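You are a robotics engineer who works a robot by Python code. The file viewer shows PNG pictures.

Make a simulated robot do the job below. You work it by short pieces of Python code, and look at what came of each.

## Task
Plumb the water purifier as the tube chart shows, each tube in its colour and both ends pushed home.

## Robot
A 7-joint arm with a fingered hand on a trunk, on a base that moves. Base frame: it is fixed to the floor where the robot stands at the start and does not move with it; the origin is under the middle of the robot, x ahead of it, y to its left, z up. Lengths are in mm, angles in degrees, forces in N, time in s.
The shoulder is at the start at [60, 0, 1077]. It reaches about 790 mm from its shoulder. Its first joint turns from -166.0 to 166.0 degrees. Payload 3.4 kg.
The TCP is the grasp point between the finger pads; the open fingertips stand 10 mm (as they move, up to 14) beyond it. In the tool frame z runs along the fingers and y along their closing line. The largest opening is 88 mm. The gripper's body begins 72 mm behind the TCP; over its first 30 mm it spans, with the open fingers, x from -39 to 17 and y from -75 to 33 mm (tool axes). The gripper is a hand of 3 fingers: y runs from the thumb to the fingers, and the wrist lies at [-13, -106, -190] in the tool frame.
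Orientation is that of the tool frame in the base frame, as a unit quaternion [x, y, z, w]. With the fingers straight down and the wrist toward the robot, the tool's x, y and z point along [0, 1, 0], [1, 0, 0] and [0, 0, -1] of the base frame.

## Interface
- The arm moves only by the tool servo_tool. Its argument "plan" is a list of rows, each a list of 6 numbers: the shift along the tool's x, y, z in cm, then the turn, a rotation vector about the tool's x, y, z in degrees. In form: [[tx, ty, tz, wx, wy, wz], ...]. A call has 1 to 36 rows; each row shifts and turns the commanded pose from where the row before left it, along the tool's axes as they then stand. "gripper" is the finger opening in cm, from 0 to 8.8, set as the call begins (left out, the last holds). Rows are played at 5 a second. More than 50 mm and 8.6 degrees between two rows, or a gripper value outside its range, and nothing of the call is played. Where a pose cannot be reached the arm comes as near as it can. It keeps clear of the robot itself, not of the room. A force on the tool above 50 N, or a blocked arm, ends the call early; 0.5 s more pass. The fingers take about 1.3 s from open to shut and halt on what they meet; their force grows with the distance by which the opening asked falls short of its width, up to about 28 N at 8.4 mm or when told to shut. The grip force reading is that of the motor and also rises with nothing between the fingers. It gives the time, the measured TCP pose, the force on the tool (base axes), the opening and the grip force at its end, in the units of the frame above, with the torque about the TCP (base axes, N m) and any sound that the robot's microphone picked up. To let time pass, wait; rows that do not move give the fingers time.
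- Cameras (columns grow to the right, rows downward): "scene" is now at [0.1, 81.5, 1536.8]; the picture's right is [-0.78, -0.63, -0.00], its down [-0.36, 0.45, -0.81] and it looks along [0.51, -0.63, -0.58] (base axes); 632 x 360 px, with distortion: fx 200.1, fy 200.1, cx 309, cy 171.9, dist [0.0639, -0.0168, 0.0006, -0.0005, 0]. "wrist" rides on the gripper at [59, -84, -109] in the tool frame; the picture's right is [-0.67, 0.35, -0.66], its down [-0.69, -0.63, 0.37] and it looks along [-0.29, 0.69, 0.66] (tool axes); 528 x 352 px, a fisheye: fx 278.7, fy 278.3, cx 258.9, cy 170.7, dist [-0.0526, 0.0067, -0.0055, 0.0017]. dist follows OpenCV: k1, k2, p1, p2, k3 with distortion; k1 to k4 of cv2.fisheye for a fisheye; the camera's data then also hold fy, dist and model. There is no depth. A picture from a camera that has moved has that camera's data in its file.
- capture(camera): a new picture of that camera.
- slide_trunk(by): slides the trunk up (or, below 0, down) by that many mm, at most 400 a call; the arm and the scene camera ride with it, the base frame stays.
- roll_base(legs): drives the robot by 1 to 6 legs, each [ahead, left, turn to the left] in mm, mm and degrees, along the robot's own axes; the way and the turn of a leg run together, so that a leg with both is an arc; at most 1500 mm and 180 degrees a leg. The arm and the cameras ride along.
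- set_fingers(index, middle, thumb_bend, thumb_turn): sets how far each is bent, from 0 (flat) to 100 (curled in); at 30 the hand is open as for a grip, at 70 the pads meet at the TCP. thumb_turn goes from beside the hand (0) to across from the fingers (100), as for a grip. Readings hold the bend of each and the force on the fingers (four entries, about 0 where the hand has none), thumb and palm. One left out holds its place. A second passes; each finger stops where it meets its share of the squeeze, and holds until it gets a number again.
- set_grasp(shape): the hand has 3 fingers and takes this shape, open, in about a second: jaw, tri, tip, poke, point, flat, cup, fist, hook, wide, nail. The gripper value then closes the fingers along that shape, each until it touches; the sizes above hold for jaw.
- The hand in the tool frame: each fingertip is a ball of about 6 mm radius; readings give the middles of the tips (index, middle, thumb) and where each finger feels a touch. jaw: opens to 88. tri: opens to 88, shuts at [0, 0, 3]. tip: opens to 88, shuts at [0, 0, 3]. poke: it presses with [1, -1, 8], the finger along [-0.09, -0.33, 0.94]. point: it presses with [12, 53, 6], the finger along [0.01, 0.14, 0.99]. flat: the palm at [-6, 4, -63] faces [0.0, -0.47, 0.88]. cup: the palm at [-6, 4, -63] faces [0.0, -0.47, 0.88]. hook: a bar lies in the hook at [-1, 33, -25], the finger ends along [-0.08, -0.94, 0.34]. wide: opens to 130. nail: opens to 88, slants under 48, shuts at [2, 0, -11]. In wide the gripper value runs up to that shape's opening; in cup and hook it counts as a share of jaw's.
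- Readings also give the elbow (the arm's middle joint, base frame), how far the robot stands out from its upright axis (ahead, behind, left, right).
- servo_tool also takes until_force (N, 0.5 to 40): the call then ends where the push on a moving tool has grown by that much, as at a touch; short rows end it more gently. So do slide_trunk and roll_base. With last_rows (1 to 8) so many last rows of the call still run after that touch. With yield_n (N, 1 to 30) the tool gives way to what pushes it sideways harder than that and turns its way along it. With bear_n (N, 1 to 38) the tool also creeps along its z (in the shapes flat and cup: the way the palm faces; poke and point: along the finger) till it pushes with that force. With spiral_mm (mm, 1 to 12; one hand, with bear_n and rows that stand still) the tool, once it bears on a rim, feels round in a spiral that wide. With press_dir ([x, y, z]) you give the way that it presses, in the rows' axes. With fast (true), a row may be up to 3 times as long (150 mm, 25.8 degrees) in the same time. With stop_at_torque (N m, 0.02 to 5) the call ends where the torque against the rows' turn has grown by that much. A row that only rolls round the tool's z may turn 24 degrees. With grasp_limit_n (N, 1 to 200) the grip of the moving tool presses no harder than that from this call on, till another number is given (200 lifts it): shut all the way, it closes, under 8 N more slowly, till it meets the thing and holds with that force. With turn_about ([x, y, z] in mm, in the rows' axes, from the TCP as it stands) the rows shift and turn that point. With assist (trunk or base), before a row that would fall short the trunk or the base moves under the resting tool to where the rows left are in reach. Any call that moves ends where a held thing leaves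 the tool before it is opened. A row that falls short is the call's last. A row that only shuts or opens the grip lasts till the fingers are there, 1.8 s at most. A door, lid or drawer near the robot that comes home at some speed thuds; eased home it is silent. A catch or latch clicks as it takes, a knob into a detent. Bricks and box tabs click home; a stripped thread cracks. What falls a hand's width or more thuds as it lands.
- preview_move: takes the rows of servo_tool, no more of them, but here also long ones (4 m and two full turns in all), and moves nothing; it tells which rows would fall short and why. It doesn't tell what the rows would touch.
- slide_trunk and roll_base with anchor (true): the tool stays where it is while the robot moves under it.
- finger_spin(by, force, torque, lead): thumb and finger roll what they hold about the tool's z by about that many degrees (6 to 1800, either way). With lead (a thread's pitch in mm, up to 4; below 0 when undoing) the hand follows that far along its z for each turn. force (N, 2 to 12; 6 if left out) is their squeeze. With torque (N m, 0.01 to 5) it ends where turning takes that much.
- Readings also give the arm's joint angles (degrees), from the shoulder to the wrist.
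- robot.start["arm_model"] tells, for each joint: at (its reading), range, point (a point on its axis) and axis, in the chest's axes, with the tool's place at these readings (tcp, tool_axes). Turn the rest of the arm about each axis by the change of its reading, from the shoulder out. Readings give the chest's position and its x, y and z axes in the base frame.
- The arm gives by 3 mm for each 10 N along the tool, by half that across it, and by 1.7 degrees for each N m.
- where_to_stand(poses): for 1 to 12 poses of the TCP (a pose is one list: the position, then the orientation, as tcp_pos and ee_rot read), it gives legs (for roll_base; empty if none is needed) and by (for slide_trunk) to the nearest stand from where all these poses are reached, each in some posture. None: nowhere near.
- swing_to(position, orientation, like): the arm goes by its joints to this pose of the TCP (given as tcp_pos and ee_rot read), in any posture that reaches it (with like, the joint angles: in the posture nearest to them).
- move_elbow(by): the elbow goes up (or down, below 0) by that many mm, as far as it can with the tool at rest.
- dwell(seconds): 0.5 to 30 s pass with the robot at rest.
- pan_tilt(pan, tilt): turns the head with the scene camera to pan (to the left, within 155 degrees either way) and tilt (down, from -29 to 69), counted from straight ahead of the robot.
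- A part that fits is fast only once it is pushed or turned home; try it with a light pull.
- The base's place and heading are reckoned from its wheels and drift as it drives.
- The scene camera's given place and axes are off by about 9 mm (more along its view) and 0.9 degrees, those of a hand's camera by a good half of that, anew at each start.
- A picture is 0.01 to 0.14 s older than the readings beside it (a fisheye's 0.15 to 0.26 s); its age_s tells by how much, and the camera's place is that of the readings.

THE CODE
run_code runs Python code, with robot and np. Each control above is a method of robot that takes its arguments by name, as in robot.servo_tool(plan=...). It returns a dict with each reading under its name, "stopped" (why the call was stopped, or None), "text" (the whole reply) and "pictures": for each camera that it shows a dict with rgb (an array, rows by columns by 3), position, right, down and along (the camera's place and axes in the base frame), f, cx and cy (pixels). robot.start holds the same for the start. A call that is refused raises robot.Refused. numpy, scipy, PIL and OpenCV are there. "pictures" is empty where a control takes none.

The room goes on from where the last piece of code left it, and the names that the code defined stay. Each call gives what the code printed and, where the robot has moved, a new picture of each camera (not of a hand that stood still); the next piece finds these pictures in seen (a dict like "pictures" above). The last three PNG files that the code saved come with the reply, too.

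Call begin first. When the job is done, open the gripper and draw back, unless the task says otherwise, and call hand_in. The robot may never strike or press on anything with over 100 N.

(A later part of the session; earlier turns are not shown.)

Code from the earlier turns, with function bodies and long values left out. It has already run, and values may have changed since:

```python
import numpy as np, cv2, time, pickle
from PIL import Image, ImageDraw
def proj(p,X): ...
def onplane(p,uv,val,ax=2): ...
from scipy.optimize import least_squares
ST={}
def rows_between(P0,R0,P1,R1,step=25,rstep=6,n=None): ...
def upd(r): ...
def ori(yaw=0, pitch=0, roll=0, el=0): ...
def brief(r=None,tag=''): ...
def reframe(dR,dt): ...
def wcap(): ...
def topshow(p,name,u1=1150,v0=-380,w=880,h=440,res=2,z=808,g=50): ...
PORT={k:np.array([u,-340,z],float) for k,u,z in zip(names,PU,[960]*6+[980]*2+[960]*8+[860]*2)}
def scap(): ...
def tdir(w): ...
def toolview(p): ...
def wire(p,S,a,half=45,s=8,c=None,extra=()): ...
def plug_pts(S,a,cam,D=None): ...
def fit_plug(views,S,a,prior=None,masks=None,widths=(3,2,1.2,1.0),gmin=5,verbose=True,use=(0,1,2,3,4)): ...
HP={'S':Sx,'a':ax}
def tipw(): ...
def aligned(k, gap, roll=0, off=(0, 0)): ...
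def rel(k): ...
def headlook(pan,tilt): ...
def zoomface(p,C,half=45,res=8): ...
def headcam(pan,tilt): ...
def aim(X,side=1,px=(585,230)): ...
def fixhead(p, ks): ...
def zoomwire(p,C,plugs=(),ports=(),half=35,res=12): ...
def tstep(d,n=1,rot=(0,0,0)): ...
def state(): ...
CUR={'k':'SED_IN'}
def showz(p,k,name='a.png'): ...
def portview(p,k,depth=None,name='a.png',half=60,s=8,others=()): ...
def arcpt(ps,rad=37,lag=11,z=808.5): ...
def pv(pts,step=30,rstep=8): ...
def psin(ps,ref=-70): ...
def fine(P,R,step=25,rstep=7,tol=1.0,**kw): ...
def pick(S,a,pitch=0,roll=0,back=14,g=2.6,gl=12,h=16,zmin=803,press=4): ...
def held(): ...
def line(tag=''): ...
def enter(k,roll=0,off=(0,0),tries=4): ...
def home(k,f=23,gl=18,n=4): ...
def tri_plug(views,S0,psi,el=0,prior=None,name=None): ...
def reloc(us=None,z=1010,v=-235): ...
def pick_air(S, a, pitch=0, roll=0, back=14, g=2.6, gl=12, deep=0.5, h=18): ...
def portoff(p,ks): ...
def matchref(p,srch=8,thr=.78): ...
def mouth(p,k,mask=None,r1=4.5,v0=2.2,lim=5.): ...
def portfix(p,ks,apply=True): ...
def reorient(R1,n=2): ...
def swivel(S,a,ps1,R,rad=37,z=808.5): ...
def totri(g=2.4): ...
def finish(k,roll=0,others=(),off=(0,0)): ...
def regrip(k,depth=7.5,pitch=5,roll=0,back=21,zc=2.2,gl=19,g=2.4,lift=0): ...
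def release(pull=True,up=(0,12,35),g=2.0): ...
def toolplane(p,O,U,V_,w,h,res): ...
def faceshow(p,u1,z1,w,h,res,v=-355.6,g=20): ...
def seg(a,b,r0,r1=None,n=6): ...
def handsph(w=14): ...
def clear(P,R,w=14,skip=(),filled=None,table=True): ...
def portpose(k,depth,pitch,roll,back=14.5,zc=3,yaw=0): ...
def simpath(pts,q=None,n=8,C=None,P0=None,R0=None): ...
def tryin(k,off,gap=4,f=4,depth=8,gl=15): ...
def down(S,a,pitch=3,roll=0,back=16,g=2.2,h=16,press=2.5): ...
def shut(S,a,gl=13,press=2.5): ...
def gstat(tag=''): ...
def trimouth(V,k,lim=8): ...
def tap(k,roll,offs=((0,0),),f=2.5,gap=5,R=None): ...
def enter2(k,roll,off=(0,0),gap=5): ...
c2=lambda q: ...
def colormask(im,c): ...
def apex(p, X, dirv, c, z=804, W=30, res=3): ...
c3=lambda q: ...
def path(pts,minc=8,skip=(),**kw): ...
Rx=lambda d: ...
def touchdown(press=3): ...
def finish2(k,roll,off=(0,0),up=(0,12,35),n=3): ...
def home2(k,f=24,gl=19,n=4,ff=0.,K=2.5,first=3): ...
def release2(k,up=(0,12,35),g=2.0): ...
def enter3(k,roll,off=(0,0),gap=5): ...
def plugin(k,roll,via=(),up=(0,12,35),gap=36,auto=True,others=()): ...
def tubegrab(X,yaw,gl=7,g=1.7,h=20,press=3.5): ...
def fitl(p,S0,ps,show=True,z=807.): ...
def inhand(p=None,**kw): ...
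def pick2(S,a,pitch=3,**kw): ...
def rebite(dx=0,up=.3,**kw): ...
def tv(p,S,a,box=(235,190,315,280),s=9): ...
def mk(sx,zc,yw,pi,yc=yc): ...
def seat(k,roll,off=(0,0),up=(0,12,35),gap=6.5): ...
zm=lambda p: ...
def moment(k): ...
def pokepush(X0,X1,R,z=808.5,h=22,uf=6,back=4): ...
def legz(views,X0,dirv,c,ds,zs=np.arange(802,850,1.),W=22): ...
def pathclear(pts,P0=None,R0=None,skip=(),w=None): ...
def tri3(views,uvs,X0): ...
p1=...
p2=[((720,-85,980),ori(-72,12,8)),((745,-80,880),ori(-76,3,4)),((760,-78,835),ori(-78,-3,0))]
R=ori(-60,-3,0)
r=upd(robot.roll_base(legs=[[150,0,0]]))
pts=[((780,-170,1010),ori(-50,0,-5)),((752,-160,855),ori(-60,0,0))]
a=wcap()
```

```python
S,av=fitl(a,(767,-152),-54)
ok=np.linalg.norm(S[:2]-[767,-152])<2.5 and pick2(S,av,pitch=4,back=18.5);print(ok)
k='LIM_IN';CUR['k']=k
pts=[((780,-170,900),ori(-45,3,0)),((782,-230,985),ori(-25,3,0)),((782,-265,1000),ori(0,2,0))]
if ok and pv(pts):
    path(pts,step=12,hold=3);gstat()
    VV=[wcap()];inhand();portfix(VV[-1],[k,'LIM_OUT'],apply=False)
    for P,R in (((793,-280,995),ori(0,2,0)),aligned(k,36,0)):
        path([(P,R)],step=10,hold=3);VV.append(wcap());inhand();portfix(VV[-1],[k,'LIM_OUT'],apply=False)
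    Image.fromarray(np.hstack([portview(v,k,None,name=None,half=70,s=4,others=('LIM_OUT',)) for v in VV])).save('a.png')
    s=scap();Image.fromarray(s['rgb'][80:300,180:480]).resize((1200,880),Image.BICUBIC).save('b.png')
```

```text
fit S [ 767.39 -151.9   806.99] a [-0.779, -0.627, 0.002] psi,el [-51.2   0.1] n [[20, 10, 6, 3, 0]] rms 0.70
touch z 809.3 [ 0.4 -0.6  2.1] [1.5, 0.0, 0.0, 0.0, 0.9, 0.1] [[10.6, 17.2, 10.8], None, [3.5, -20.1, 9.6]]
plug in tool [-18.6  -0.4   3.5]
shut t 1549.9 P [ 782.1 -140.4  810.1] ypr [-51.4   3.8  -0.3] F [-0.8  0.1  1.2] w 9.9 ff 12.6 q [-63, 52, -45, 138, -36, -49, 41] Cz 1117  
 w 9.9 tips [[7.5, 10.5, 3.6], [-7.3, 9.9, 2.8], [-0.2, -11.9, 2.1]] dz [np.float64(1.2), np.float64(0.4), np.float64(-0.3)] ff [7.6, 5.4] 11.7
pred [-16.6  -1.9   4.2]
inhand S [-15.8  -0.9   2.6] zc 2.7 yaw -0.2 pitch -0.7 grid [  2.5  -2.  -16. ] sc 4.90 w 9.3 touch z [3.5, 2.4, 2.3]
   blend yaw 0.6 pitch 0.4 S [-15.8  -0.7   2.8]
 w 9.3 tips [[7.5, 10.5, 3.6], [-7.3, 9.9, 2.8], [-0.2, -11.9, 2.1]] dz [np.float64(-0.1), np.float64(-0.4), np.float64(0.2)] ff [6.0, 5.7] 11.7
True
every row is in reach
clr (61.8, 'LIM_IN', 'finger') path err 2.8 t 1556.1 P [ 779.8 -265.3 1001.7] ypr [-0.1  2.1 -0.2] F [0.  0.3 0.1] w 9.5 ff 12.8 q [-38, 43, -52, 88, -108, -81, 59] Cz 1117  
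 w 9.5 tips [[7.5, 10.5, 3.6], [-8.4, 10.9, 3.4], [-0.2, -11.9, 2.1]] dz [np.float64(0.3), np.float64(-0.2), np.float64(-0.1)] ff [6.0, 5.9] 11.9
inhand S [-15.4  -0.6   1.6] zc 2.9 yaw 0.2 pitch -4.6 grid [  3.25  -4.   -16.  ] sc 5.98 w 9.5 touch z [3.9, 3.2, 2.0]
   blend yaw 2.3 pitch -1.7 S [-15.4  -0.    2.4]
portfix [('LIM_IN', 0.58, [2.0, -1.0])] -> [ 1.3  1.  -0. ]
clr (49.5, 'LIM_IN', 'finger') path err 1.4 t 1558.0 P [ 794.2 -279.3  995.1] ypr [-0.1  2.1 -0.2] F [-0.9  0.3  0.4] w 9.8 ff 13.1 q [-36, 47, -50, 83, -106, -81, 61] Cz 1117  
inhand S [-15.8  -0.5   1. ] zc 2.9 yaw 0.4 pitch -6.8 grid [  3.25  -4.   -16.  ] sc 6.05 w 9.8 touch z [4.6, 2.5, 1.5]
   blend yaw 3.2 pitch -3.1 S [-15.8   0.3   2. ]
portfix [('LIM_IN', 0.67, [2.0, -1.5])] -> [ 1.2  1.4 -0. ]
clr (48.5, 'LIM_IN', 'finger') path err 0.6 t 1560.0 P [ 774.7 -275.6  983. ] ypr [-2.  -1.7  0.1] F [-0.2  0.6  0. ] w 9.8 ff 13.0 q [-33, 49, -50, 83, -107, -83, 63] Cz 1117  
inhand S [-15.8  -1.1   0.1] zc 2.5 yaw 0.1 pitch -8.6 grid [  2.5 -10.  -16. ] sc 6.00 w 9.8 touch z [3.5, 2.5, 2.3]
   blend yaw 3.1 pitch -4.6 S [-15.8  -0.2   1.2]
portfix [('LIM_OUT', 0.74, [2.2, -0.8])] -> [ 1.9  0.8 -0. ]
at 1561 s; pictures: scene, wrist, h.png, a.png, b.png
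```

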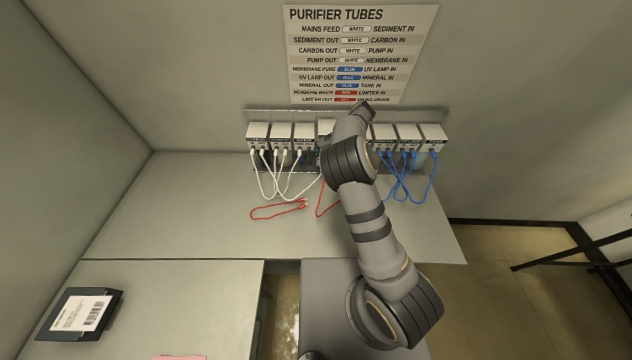

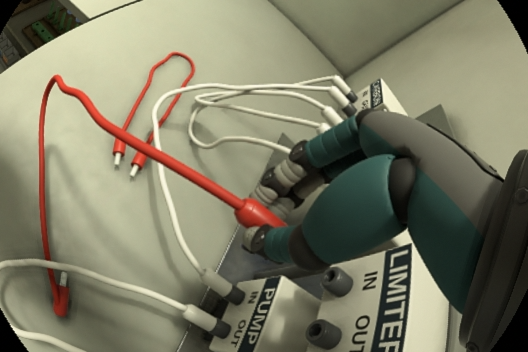

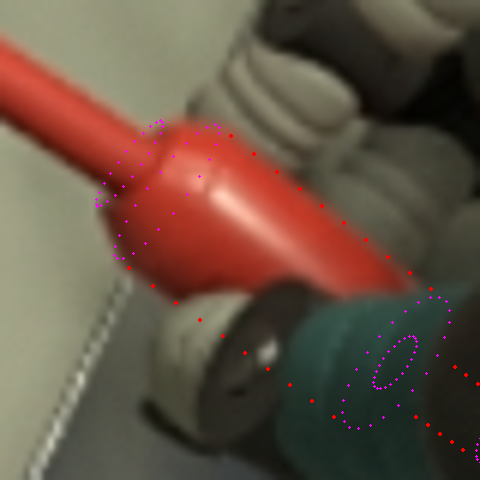

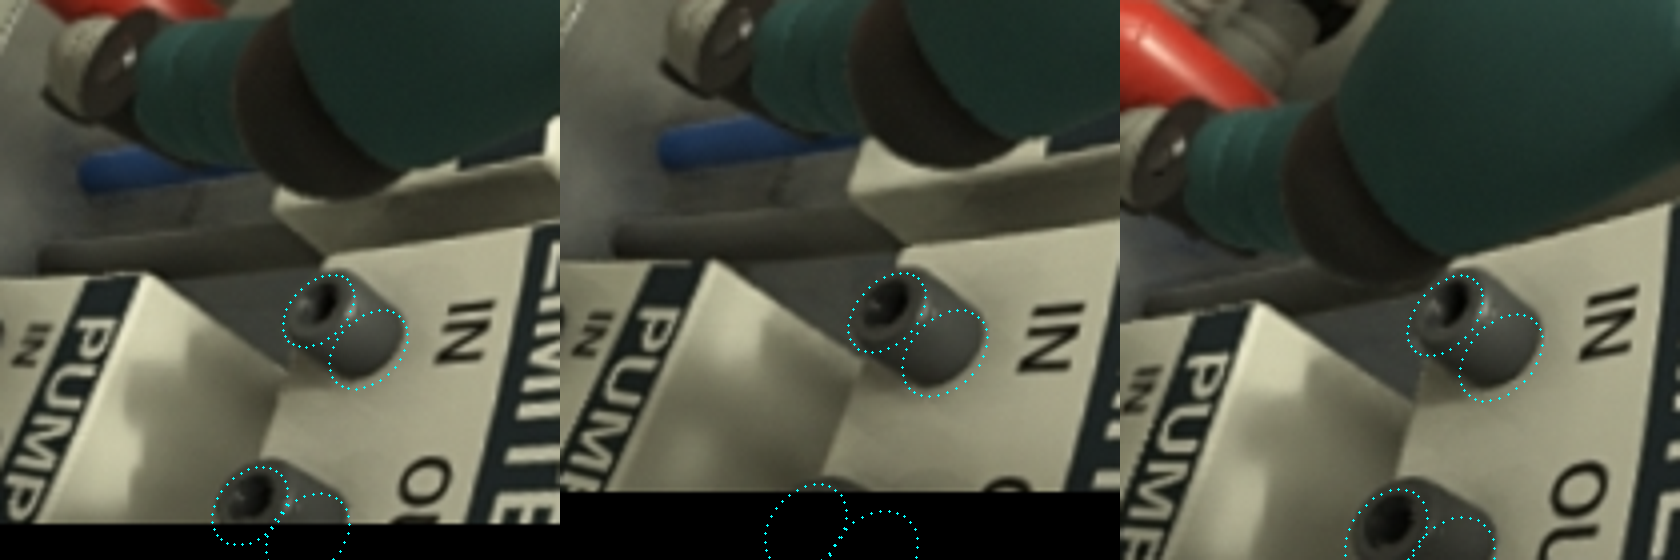

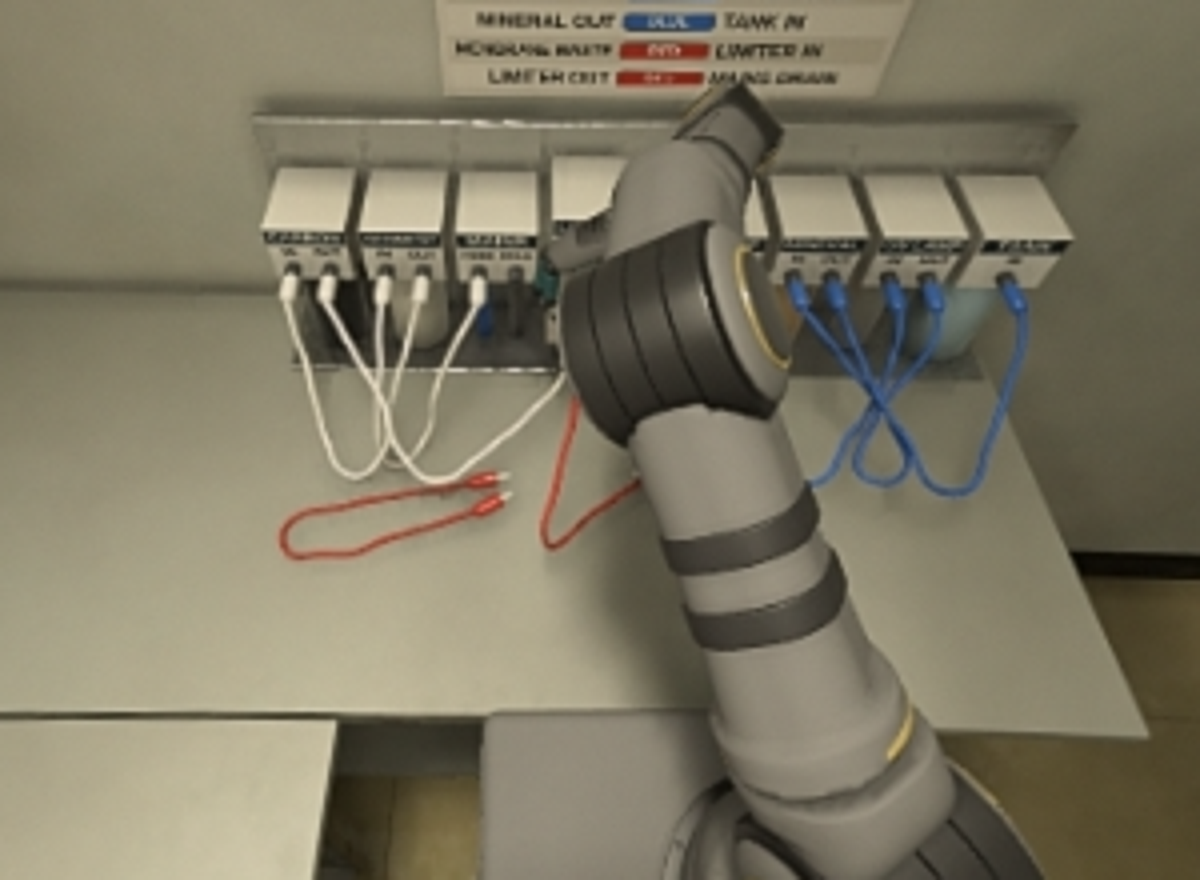

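```python
reframe(np.eye(3),-np.array([1.5,1.1,0]))
HP['S'],HP['a']=mk(-15.8,2.7,1.2,-7.3,yc=-.9)
print(clear(*aligned(k,-16,0),skip=[k]))
ok=seat(k,0,(0,0));print(ok)
```

```text
[(3.5, 'head714', 'finger'), (7.8, 'head809', 'finger'), (9.3, 'LIM_OUT', 'thumb')]
pre t 1562.6 tip [-0.1  6.1 -0.4] F [ 0.  -0.1 -0.8] T [-0.01 -0.01 -0.04] w 9.4 x [7.0, -7.7, 0.9]  
in  t 1565.1 tip [-0.4 -2.8  0.5] F [ 0.9  0.1 -0.3] T [-0.06  0.03  0.01] w 9.3 x [7.0, -7.7, -0.1] stopped in row 9: the force on the tool  
adj [ 0.5  0.  -0.2] t 1566.4 tip [ 0.2 -5.2 -1. ] F [0.7 3.7 0.2] T [-0.01 -0.02  0.  ] w 9.0 x [7.0, -7.7, 0.5]  
entered True
 w 9.0 tips [[7.0, 10.7, 4.2], [-7.7, 11.1, 3.4], [0.5, -11.3, 2.0]] dz [np.float64(-0.5), np.float64(-0.7), np.float64(-0.5)] ff [6.5, 5.9] 11.7
push [-1.3  0.  -0.1] t 1567.9 tip [ -1.  -10.8  -0.9] F [ 2.  12.6  0.8] T [ 0.01 -0.03  0.06] w 7.7 x [8.0, -6.5, 2.2]  
    M [ 0.01 -0.02  0.02]
push [-0.4 -0.   0.1] t 1569.2 tip [ -0.6 -15.1  -0.4] F [ 1.6 11.4  0.3] T [0.02 0.06 0.09] w 8.2 x [8.8, -7.6, 2.2]  snap
    M [-0.    0.07  0.07]
snap True
 w 8.2 tips [[8.8, 9.4, 3.6], [-7.6, 11.1, 2.3], [2.2, -10.8, 1.0]] dz [np.float64(0.3), np.float64(1.4), np.float64(0.9)] ff [9.3, 8.9] 16.3
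ease t 1569.9 tip [ -0.1 -14.   -1.5] F [ 0.9  7.1 -1.2] T [-0.03 -0.01  0.  ] w 8.6 x [7.7, -8.4, 0.7]  
pull t 1571.1 tip [ -2.5 -11.7  -1. ] F [ 0.2 -3.5  0.1] T [-0.01 -0.01 -0.02] w 8.9 x [8.6, -8.4, -1.2]  
open t 1573.7 tip [ -2.6 -11.5  -1. ] F [-0.3 -0.8 -0.3] T [ 0.02  0.01 -0.03] w 19.4 x [7.9, -7.4, 0.0]  
True
at 1576 s; pictures: scene, wrist, a.png
```

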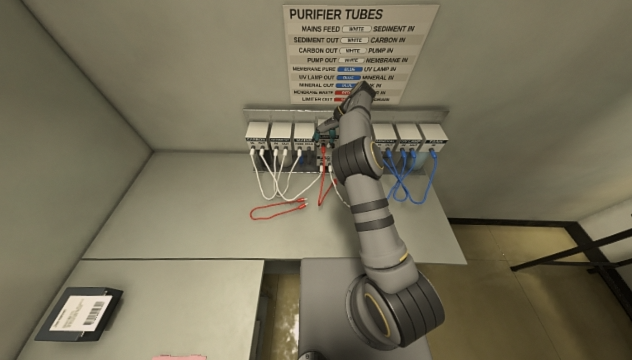

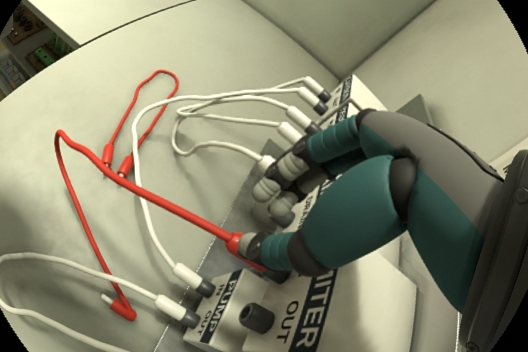

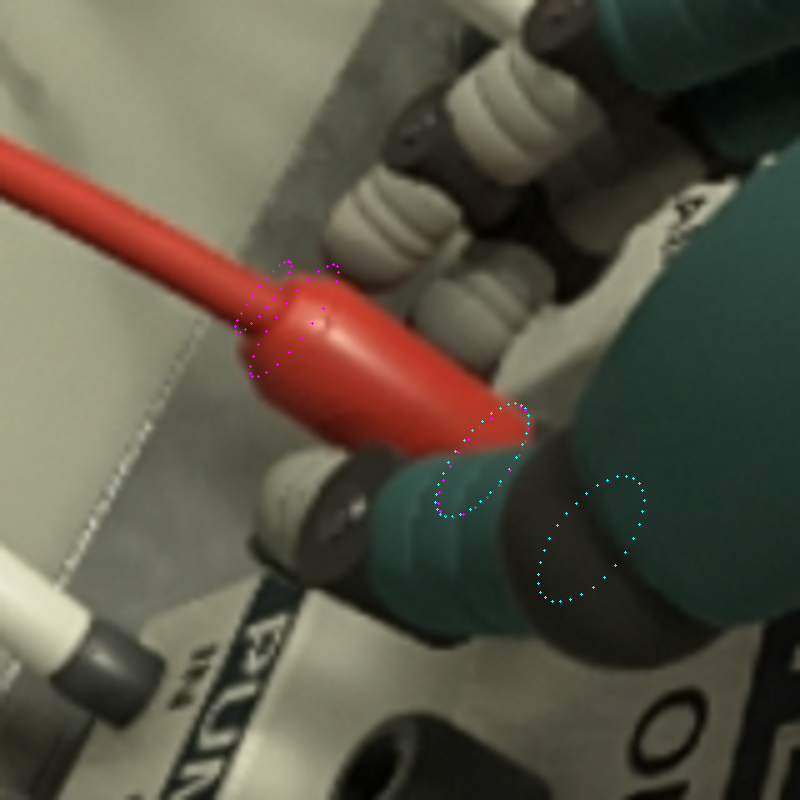

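```python
V=[wcap()]
pts=[((765,-280,1045),ori(-10,0,-5)),((690,-200,1030),ori(-40,0,0))]
if pv(pts):path(pts,step=20,hold=3)
V.append(wcap())
pts=[((740,-140,1010),ori(-60,0,0))]
if pv(pts):path(pts,step=20,hold=3)
V.append(wcap());s=scap()
Image.fromarray(np.vstack([np.hstack([V[0]['rgb'],V[1]['rgb']]),np.hstack([V[2]['rgb'],s['rgb'][:352,52:580]])])).resize((1584,1056),Image.BICUBIC).save('a.png')
```

```text
every row is in reach
clr (29.3, 'LIM_IN', 'finger') path err 2.3 t 1581.5 P [ 689.2 -199.4 1028. ] ypr [-40.1  -0.2   0.3] F [-0.7 -0.2  0.2] w 19.2 ff 0.0 q [-59, 15, -76, 121, -117, -55, 79] Cz 1116  
every row is in reach
clr (99,) path err 1.0 t 1583.4 P [ 740.8 -140.1 1010.6] ypr [-60.    0.   -0.2] F [-0.1 -0.   0.9] w 19.2 ff 0.0 q [-112, 31, -116, 143, -100, -44, 94] Cz 1116
at 1583 s; pictures: scene, wrist, a.png
```

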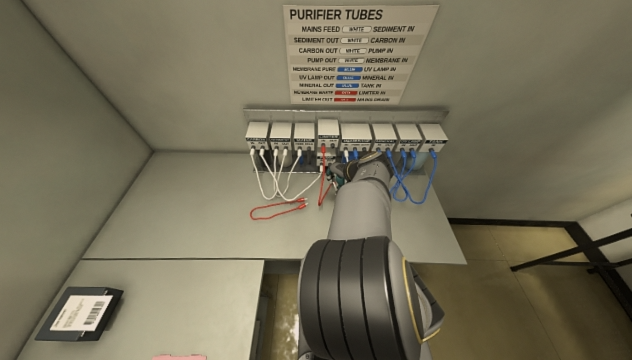

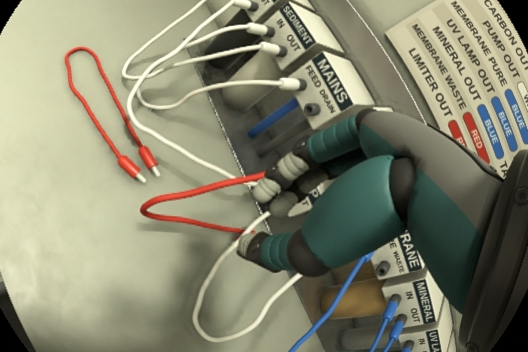

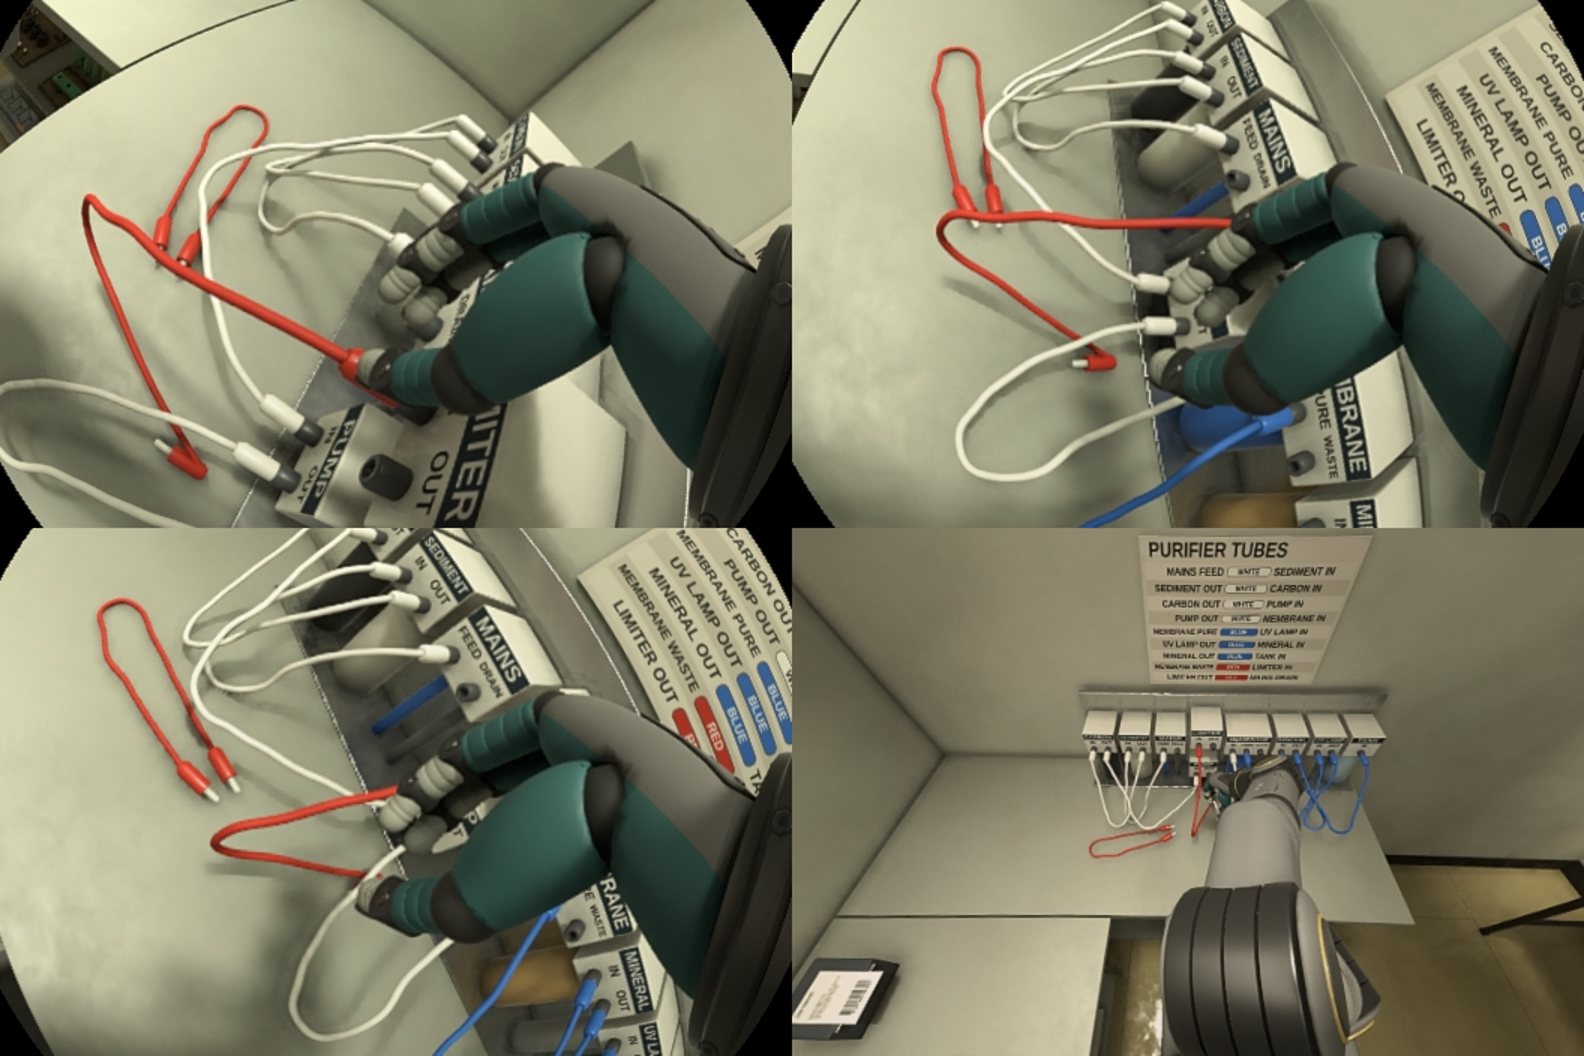

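```python
from scipy.ndimage import distance_transform_edt,map_coordinates
def resamp(Q,n):
    Q=np.array(Q,float);d=np.r_[0,np.cumsum(np.linalg.norm(np.diff(Q,axis=0),axis=1))];t=np.linspace(0,d[-1],n);return np.c_[[np.interp(t,d,Q[:,i]) for i in range(3)]].T
def cmask(im,c):
    if c!='w':return colormask(im,c)
    g=im.astype(np.float32).mean(2);return (g-cv2.medianBlur(g.astype(np.uint8),21)>14)
def trace(views,Q0,c='r',n=25,fix=(0,-1),sm=.15):
    Q0=resamp(Q0,n);Ds=[]
    for p in views:
        m=cmask(p['rgb'],c);Ds.append(cv2.GaussianBlur((distance_transform_edt(~m)-distance_transform_edt(m)).astype(np.float32),(0,0),1.))
    Q=Q0.copy()
    for cap_ in (25,10,5):
        def res(z):
            X=z.reshape(-1,3);r=[]
            for p,D in zip(views,Ds):
                u=proj(p,X);d=map_coordinates(D,[u[:,1],u[:,0]],order=1,mode='nearest')+4;d=np.maximum(d,0);r.append(cap_*np.tanh(d/cap_)*.5)
            L=np.linalg.norm(np.diff(X,axis=0),axis=1);r.append((L-L.mean())*.7);r.append((np.diff(X,2,axis=0)*sm).ravel())
            for i in fix:r.append((X[i]-Q0[i])*1.)
            return np.concatenate(r)
        Q=least_squares(res,Q.ravel(),diff_step=None,x_scale=1.,max_nfev=60).x.reshape(-1,3)
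    return Q
def showtr(views,Qs,name='a.png'):
    ims=[]
    for p in views:
        im=Image.fromarray(p['rgb']).resize((792,528),Image.BICUBIC);d=ImageDraw.Draw(im)
        for Q in Qs:
            for u in (proj(p,Q)+.5)*1.5:d.ellipse([u[0]-2,u[1]-2,u[0]+2,u[1]+2],fill=(0,255,255))
        ims.append(np.array(im))
    while len(ims)%2:ims.append(ims[0]*0)
    Image.fromarray(np.vstack([np.hstack(ims[i:i+2]) for i in range(0,len(ims),2)])).save(name)
J=tri3(V[:2],[(134,315),((1112-792)/1.5,362/1.5)],[700,-270,807.])
Tp=tri3(V[:2],[(104,295),((1075-792)/1.5,364/1.5)],[710,-240,807.])
B=tri3(V,[(58,135),((945-792)/1.5,232/1.5),(218/1.5,(845-528)/1.5)],[780,-140,900.])
Q8=trace(V,[PORT['LIM_IN']+[0,32,0],(775,-220,965),B+[0,-10,20],B,B+[-10,-20,-20],J]);print(Q8.round().astype(int).tolist(),np.linalg.norm(np.diff(Q8,axis=0),axis=1).sum())
Q4=trace(V[1:],[PORT['PUMP_OUT']+[0,32,0],(720,-230,862),(690,-150,875),(660,-125,895),(650,-170,925),PORT['MEM_IN']+[0,32,0]],'w',n=20);print(Q4.round().astype(int).tolist())
showtr(V,[Q8,Q4])
```

```text
[ 714.1 -306.8  807.3] [ 0.3 -0.7  0.2  0.8]
[ 712.8 -267.4  809.3] [ 0.3 -0.6  0.1  0.7]
[ 785.1 -136.8  887. ] [-4.8  4.6 -2.  -2.7  1.1 -4. ]
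[[774, -307, 980], [777, -292, 969], [779, -277, 959], [779, -261, 951], [778, -244, 946], [775, -226, 943], [775, -208, 941], [777, -191, 938], [778, -175, 931], [780, -160, 923], [785, -148, 911], [788, -140, 896], [788, -137, 879], [786, -143, 863], [781, -156, 853], [775, -172, 848], [769, -188, 846], [761, -203, 843], [754, -218, 840], [747, -233, 835], [741, -247, 829], [736, -262, 822], [729, -277, 817], [722, -291, 810], [714, -307, 807]] 419.66082454939385
[[736, -308, 860], [734, -286, 862], [729, -264, 863], [721, -243, 860], [715, -223, 855], [706, -203, 848], [693, -185, 843], [679, -168, 840], [662, -154, 840], [642, -153, 848], [631, -168, 859], [630, -187, 870], [638, -205, 880], [650, -220, 890], [658, -234, 904], [662, -246, 921], [655, -259, 937], [653, -277, 950], [663, -294, 957], [680, -308, 960]]
at 1583 s; pictures: a.png
```

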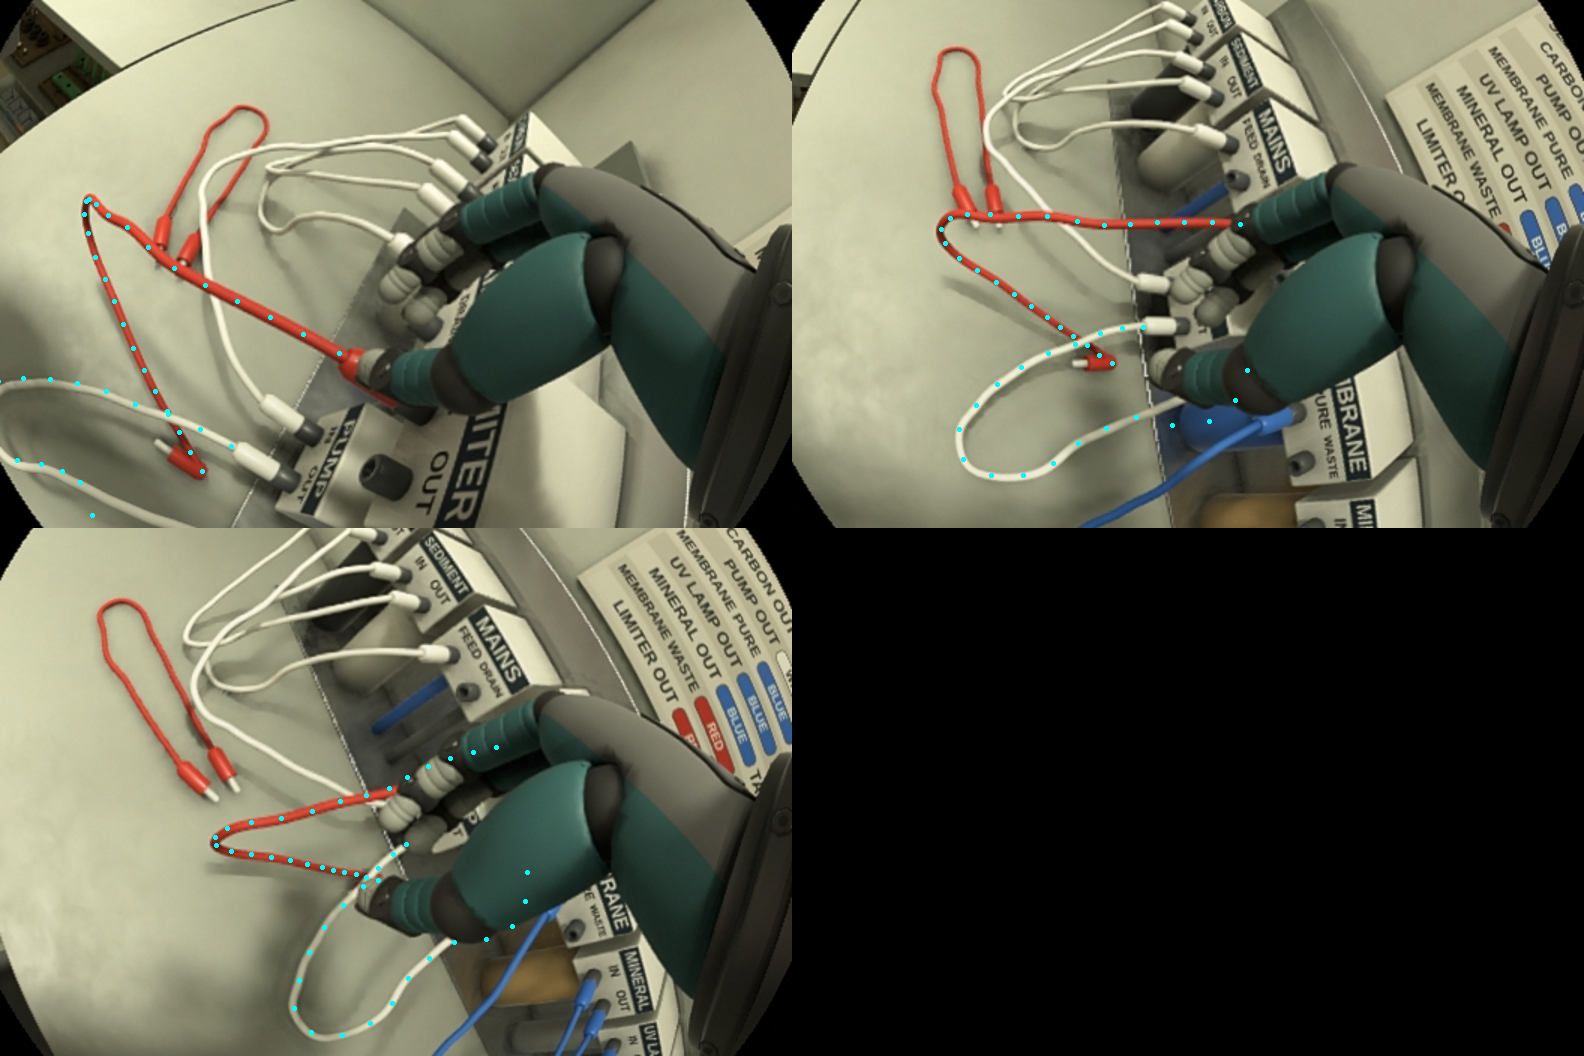

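```python
r=upd(robot.roll_base(legs=[[-115,0,0]],anchor=True));brief(r);print(ST['C'])
def tubeclr(P,R,Qs,w=14):
    Ss,T=handsph(w);X_=Ss[:,:3]@R.T+P;out=[]
    for Q in Qs:
        Q=resamp(Q,80);D=np.linalg.norm(X_[:,None]-Q[None],axis=2)-Ss[:,3:4]-3;i,j=np.unravel_index(D.argmin(),D.shape);out.append((round(float(D[i,j])),str(T[i]),Q[j].round().astype(int).tolist()))
    return out
A=[((725,-125,930),ori(-30,0,-5)),((752,-168,875),ori(-30,0,-5)),((768,-188,861),ori(-28,0,-5)),((768,-188,837),ori(-28,0,-5))]
Bp=[((768,-160,824),ori(-45,0,0)),((752,-110,816),ori(-70,0,0)),((710,-70,813),ori(-95,0,0)),((650,-50,813),ori(-110,0,0)),((590,-50,813),ori(-115,0,0))]
for P,R in A:print(P,tubeclr(np.array(P,float),R,[Q8[:12],Q8[12:],Q4],w=24))
for P,R in Bp:print(P,tubeclr(np.array(P,float),R,[Q4],w=0))
simpath(A+Bp)
```

```text
t 1586.3 P [ 739.8 -138.4 1010.3] ypr [-60.    0.   -0.2] F [ 0.2 -0.2 -0.2] w 19.2 ff 0.0 q [-66, 30, -73, 116, -101, -44, 98] Cz 1117  
[ 648.06  356.7  1116.89]
(725, -125, 930) [(33, 'finger', [779, -167, 926]), (59, 'finger', [788, -137, 879]), (94, 'thumb', [669, -160, 840])]
(752, -168, 875) [(-8, 'finger', [778, -173, 930]), (16, 'finger', [778, -165, 850]), (47, 'thumb', [697, -190, 845])]
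(768, -188, 861) [(-9, 'palm', [777, -184, 935]), (10, 'finger', [771, -182, 847]), (41, 'thumb', [706, -203, 848])]
(768, -188, 837) [(9, 'palm', [778, -173, 930]), (8, 'finger', [765, -196, 844]), (30, 'thumb', [700, -195, 846])]
(768, -160, 824) [(57, 'thumb', [694, -186, 844])]
(752, -110, 816) [(64, 'finger', [694, -186, 844])]
(710, -70, 813) [(58, 'finger', [661, -154, 841])]
(650, -50, 813) [(64, 'finger', [646, -153, 846])]
(590, -50, 813) [(83, 'finger', [641, -153, 848])]
[ 725. -125.  930.] q [-39  42 -54 114 -88 -66  54] maxstep 8 err 0.0 elbow [ 751.  133. 1297.] wrist [ 613.  -75. 1110.]
[ 752. -168.  875.] q [-34  55 -46 101 -80 -63  56] maxstep 2 err 0.0 elbow [ 761.   96. 1248.] wrist [ 640. -118. 1055.]
[ 768. -188.  861.] q [-32  60 -44  93 -80 -63  58] maxstep 1 err 0.1 elbow [ 762.   85. 1227.] wrist [ 654. -142. 1041.]
[ 768. -188.  837.] q [-31  63 -42  92 -77 -62  56] maxstep 0 err 0.0 elbow [ 761.   77. 1212.] wrist [ 654. -142. 1017.]
[ 768. -160.  824.] q [-39  58 -42 105 -69 -48  62] maxstep 2 err 0.2 elbow [ 786.  103. 1234.] wrist [ 684.  -94. 1014.]
[ 752. -110.  816.] q [-50  52 -42 123 -43 -36  59] maxstep 4 err 0.0 elbow [ 808.  139. 1257.] wrist [ 704.  -15. 1006.]
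[710. -70. 813.] q [-59  52 -45 134 -20 -28  63] maxstep 3 err 0.2 elbow [ 828.  166. 1260.] wrist [ 706.   37. 1003.]
[650. -50. 813.] q [-56  52 -46 139 -14 -27  67] maxstep 1 err 0.1 elbow [ 823.  157. 1258.] wrist [ 674.   54. 1003.]
[590. -50. 813.] q [-45  54 -47 138 -19 -31  67] maxstep 1 err 0.1 elbow [ 795.  124. 1253.] wrist [ 623.   51. 1003.]
at 1586 s; pictures: scene, wrist
```

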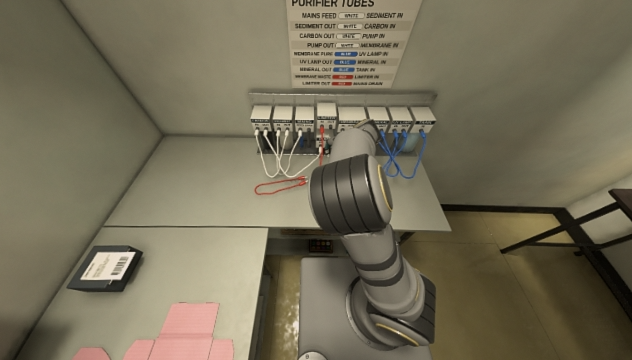

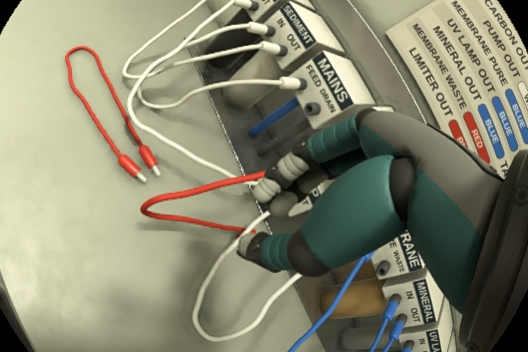

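```python
R=ori(-28,0,-18)
A=[((715,-140,930),ori(-35,0,-12)),((738,-172,880),R),((760,-190,860),R),((766,-193,848),R),((769,-193,838),R)]
for P,R_ in A:print(P,tubeclr(np.array(P,float),R_,[Q8[:12],Q8[12:],Q4],w=26))
if pv(A):
    path(A[:2],step=15,hold=2,gripper=2.6)
    a=wcap();showtr([a],[Q8,Q4],'b.png')
    path(A[2:],step=5,hold=2,until_force=4)
a=wcap();showtr([a],[Q8,Q4])
```

```text
(715, -140, 930) [(36, 'finger', [779, -167, 926]), (67, 'finger', [788, -137, 879]), (84, 'thumb', [673, -163, 840])]
(738, -172, 880) [(6, 'finger', [778, -175, 931]), (30, 'finger', [774, -174, 848]), (35, 'thumb', [697, -190, 845])]
(760, -190, 860) [(2, 'finger', [777, -182, 934]), (9, 'finger', [769, -186, 846]), (30, 'thumb', [697, -190, 845])]
(766, -193, 848) [(8, 'palm', [777, -182, 934]), (7, 'finger', [769, -186, 846]), (24, 'thumb', [700, -195, 846])]
(769, -193, 838) [(15, 'palm', [777, -177, 932]), (9, 'finger', [764, -198, 844]), (23, 'thumb', [700, -195, 846])]
every row is in reach
clr (99,) path err 2.2 t 1588.9 P [ 737.9 -174.1  880.5] ypr [-28.1  -0.5 -18.2] F [-0.  -0.5  0.3] w 24.1 ff 0.2 q [-25, 57, -42, 100, -72, -75, 44] Cz 1116  
clr (87.6, 'PUMP_IN', 'finger') path err 0.9 t 1592.1 P [ 769.6 -192.4  838.3] ypr [-28.    0.3 -17.9] F [-0.2 -1.  -0.2] w 24.1 ff 0.0 q [-24, 64, -37, 93, -67, -70, 44] Cz 1116
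at 1592 s; pictures: scene, wrist, b.png, a.png
```

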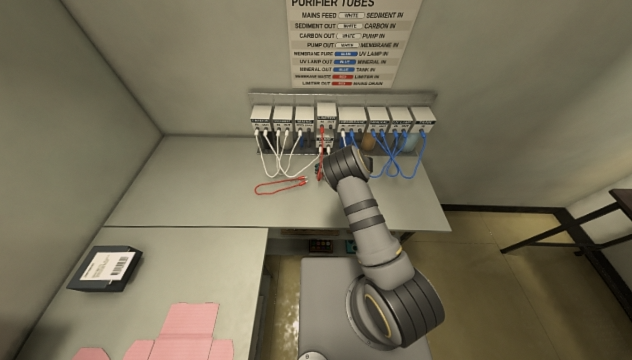

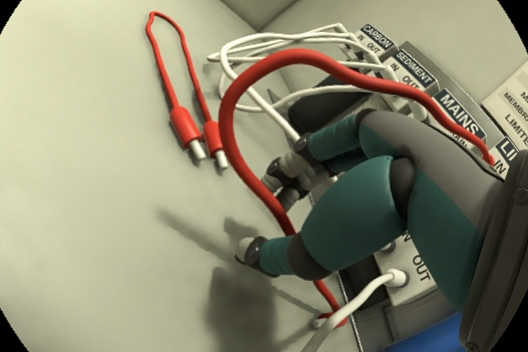

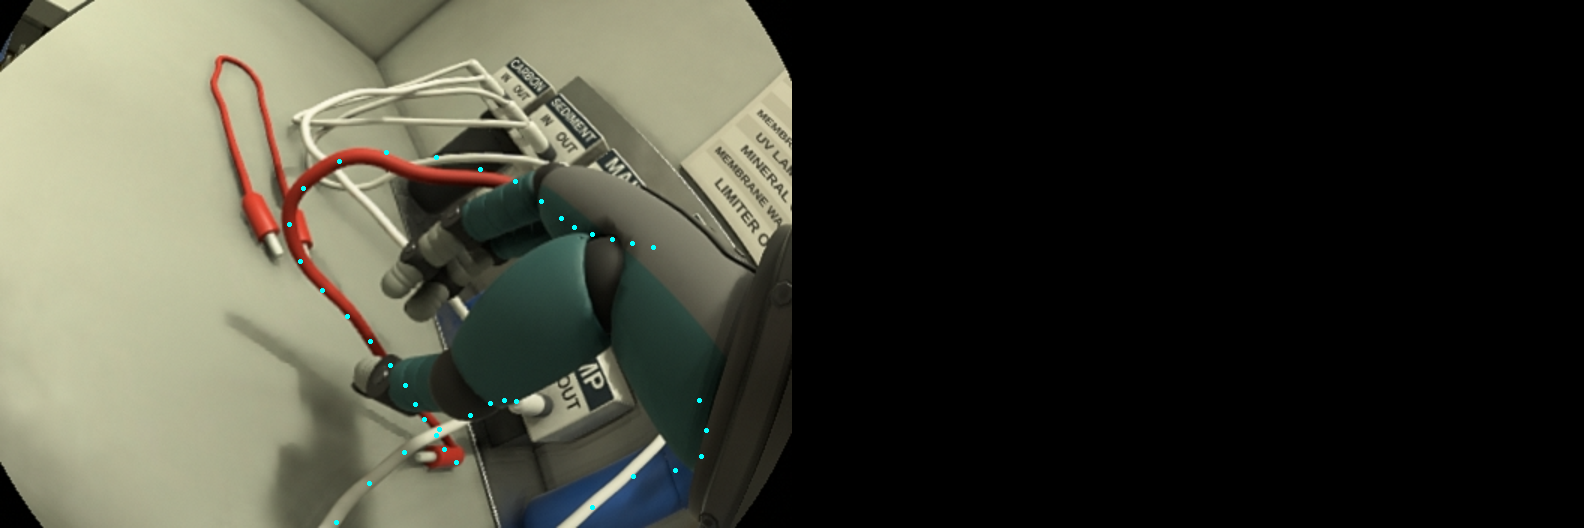

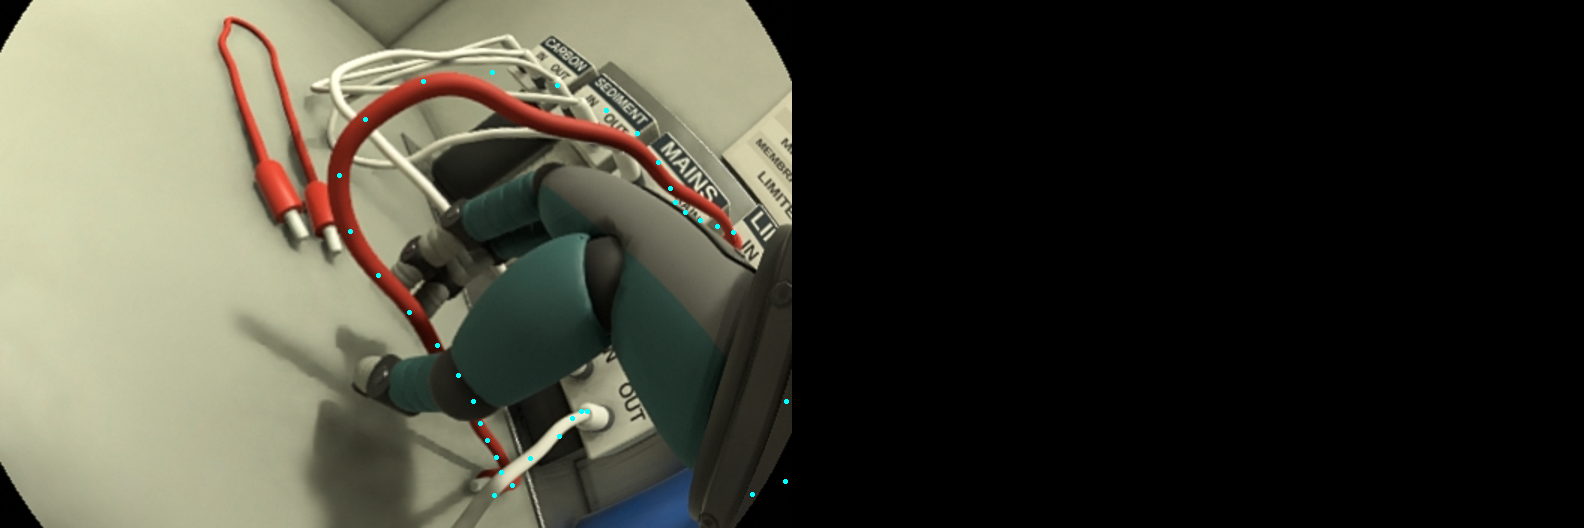

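```python
path([((770,-193,834),R)],step=5,hold=1)
r=upd(robot.servo_tool(plan=[[0]*6]*6,gripper=0,grasp_limit_n=8));gstat()
ims=[wcap()['rgb']]
for P,R_ in [((768,-160,824),ori(-45,0,-10)),((752,-110,818),ori(-70,0,0))]:
    r=path([(P,R_)],step=6,rstep=3,hold=2,until_force=5);gstat();ims.append(wcap()['rgb'])
    if r['stopped']:break
Image.fromarray(np.hstack(ims)).save('a.png')
```

```text
clr (87.4, 'PUMP_IN', 'finger') path err 2.5 t 1593.4 P [ 769.7 -190.7  833. ] ypr [-28.2  -0.4 -18. ] F [-0.8  0.6 -0.3] w 24.1 ff 0.0 q [-24, 65, -36, 92, -67, -70, 44] Cz 1116  
 w 0.0 tips [[7.9, 0.4, 2.8], [-6.4, -0.9, 3.9], [1.0, -5.5, 4.0]] dz [] ff [0.0, 0.0] 0.1
clr (np.float64(78.5), 'table', 'body') path err 0.5 t 1597.6 P [ 767.6 -160.3  823.9] ypr [-44.7   0.4 -10.1] F [ 0.2 -0.4  0.4] w 0.0 ff 7.8 q [-35, 58, -38, 109, -56, -55, 46] Cz 1116  
 w 0.0 tips [[7.9, 0.4, 2.8], [-6.4, -0.9, 3.9], [1.1, -3.7, 3.6]] dz [] ff [0.0, 0.1] 0.0
clr (np.float64(70.0), 'table', 'body') path err 1.0 t 1600.4 P [ 752.8 -110.5  818.4] ypr [-69.7  -0.1   0.1] F [ 0.2 -0.7  1.1] w 0.0 ff 7.8 q [-46, 48, -38, 123, -43, -33, 55] Cz 1116  
 w 0.0 tips [[7.9, 0.4, 2.8], [-6.4, -0.9, 3.9], [1.1, -3.7, 3.6]] dz [] ff [0.0, 0.0] 0.0
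at 1600 s; pictures: scene, wrist, a.png
```

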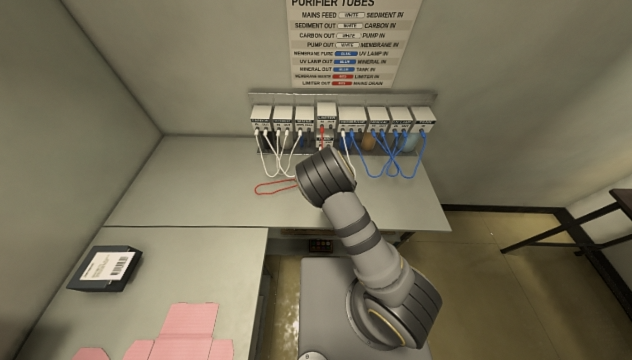

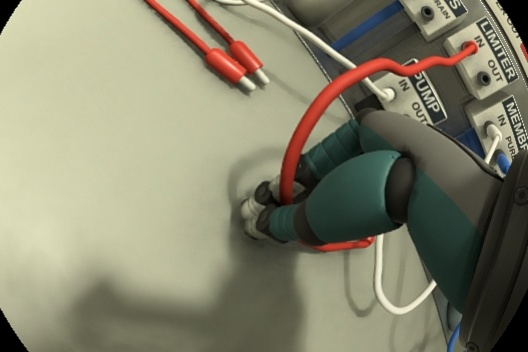

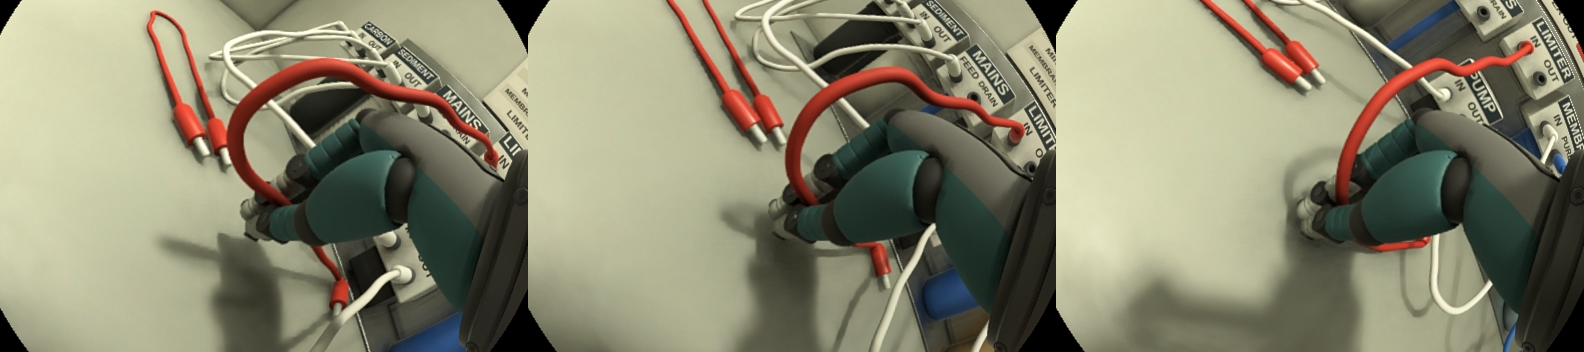

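```python
ims=[]
for P,R_ in [((720,-65,816),ori(-90,0,0)),((670,-45,815),ori(-100,0,0))]:
    r=path([(P,R_)],step=6,rstep=3,hold=2,until_force=5);ims.append(wcap()['rgb'])
    if r['stopped']:break
Image.fromarray(np.hstack(ims)).save('a.png')
s=scap();Image.fromarray(s['rgb'][80:260,220:460]).resize((1200,900),Image.BICUBIC).save('b.png')
```

```text
clr (np.float64(68.0), 'table', 'body') path err 15.5 t 1603.0 P [728.4 -77.9 818.2] ypr [-86.3  -0.1   0.2] F [ 1.2 -3.1  2.2] w 0.0 ff 7.6 q [-53, 47, -41, 133, -24, -29, 54] Cz 1116 stopped in row 10: the force on the tool changed by as much as was asked; the commanded pose now lies on the row's line, as far along as the tool got ["stopped in row 10: the force on the tool changed by as much as was asked; the commanded pose now lies on the row's line, as far along as the tool got"]
at 1604 s; pictures: scene, wrist, a.png, b.png
```

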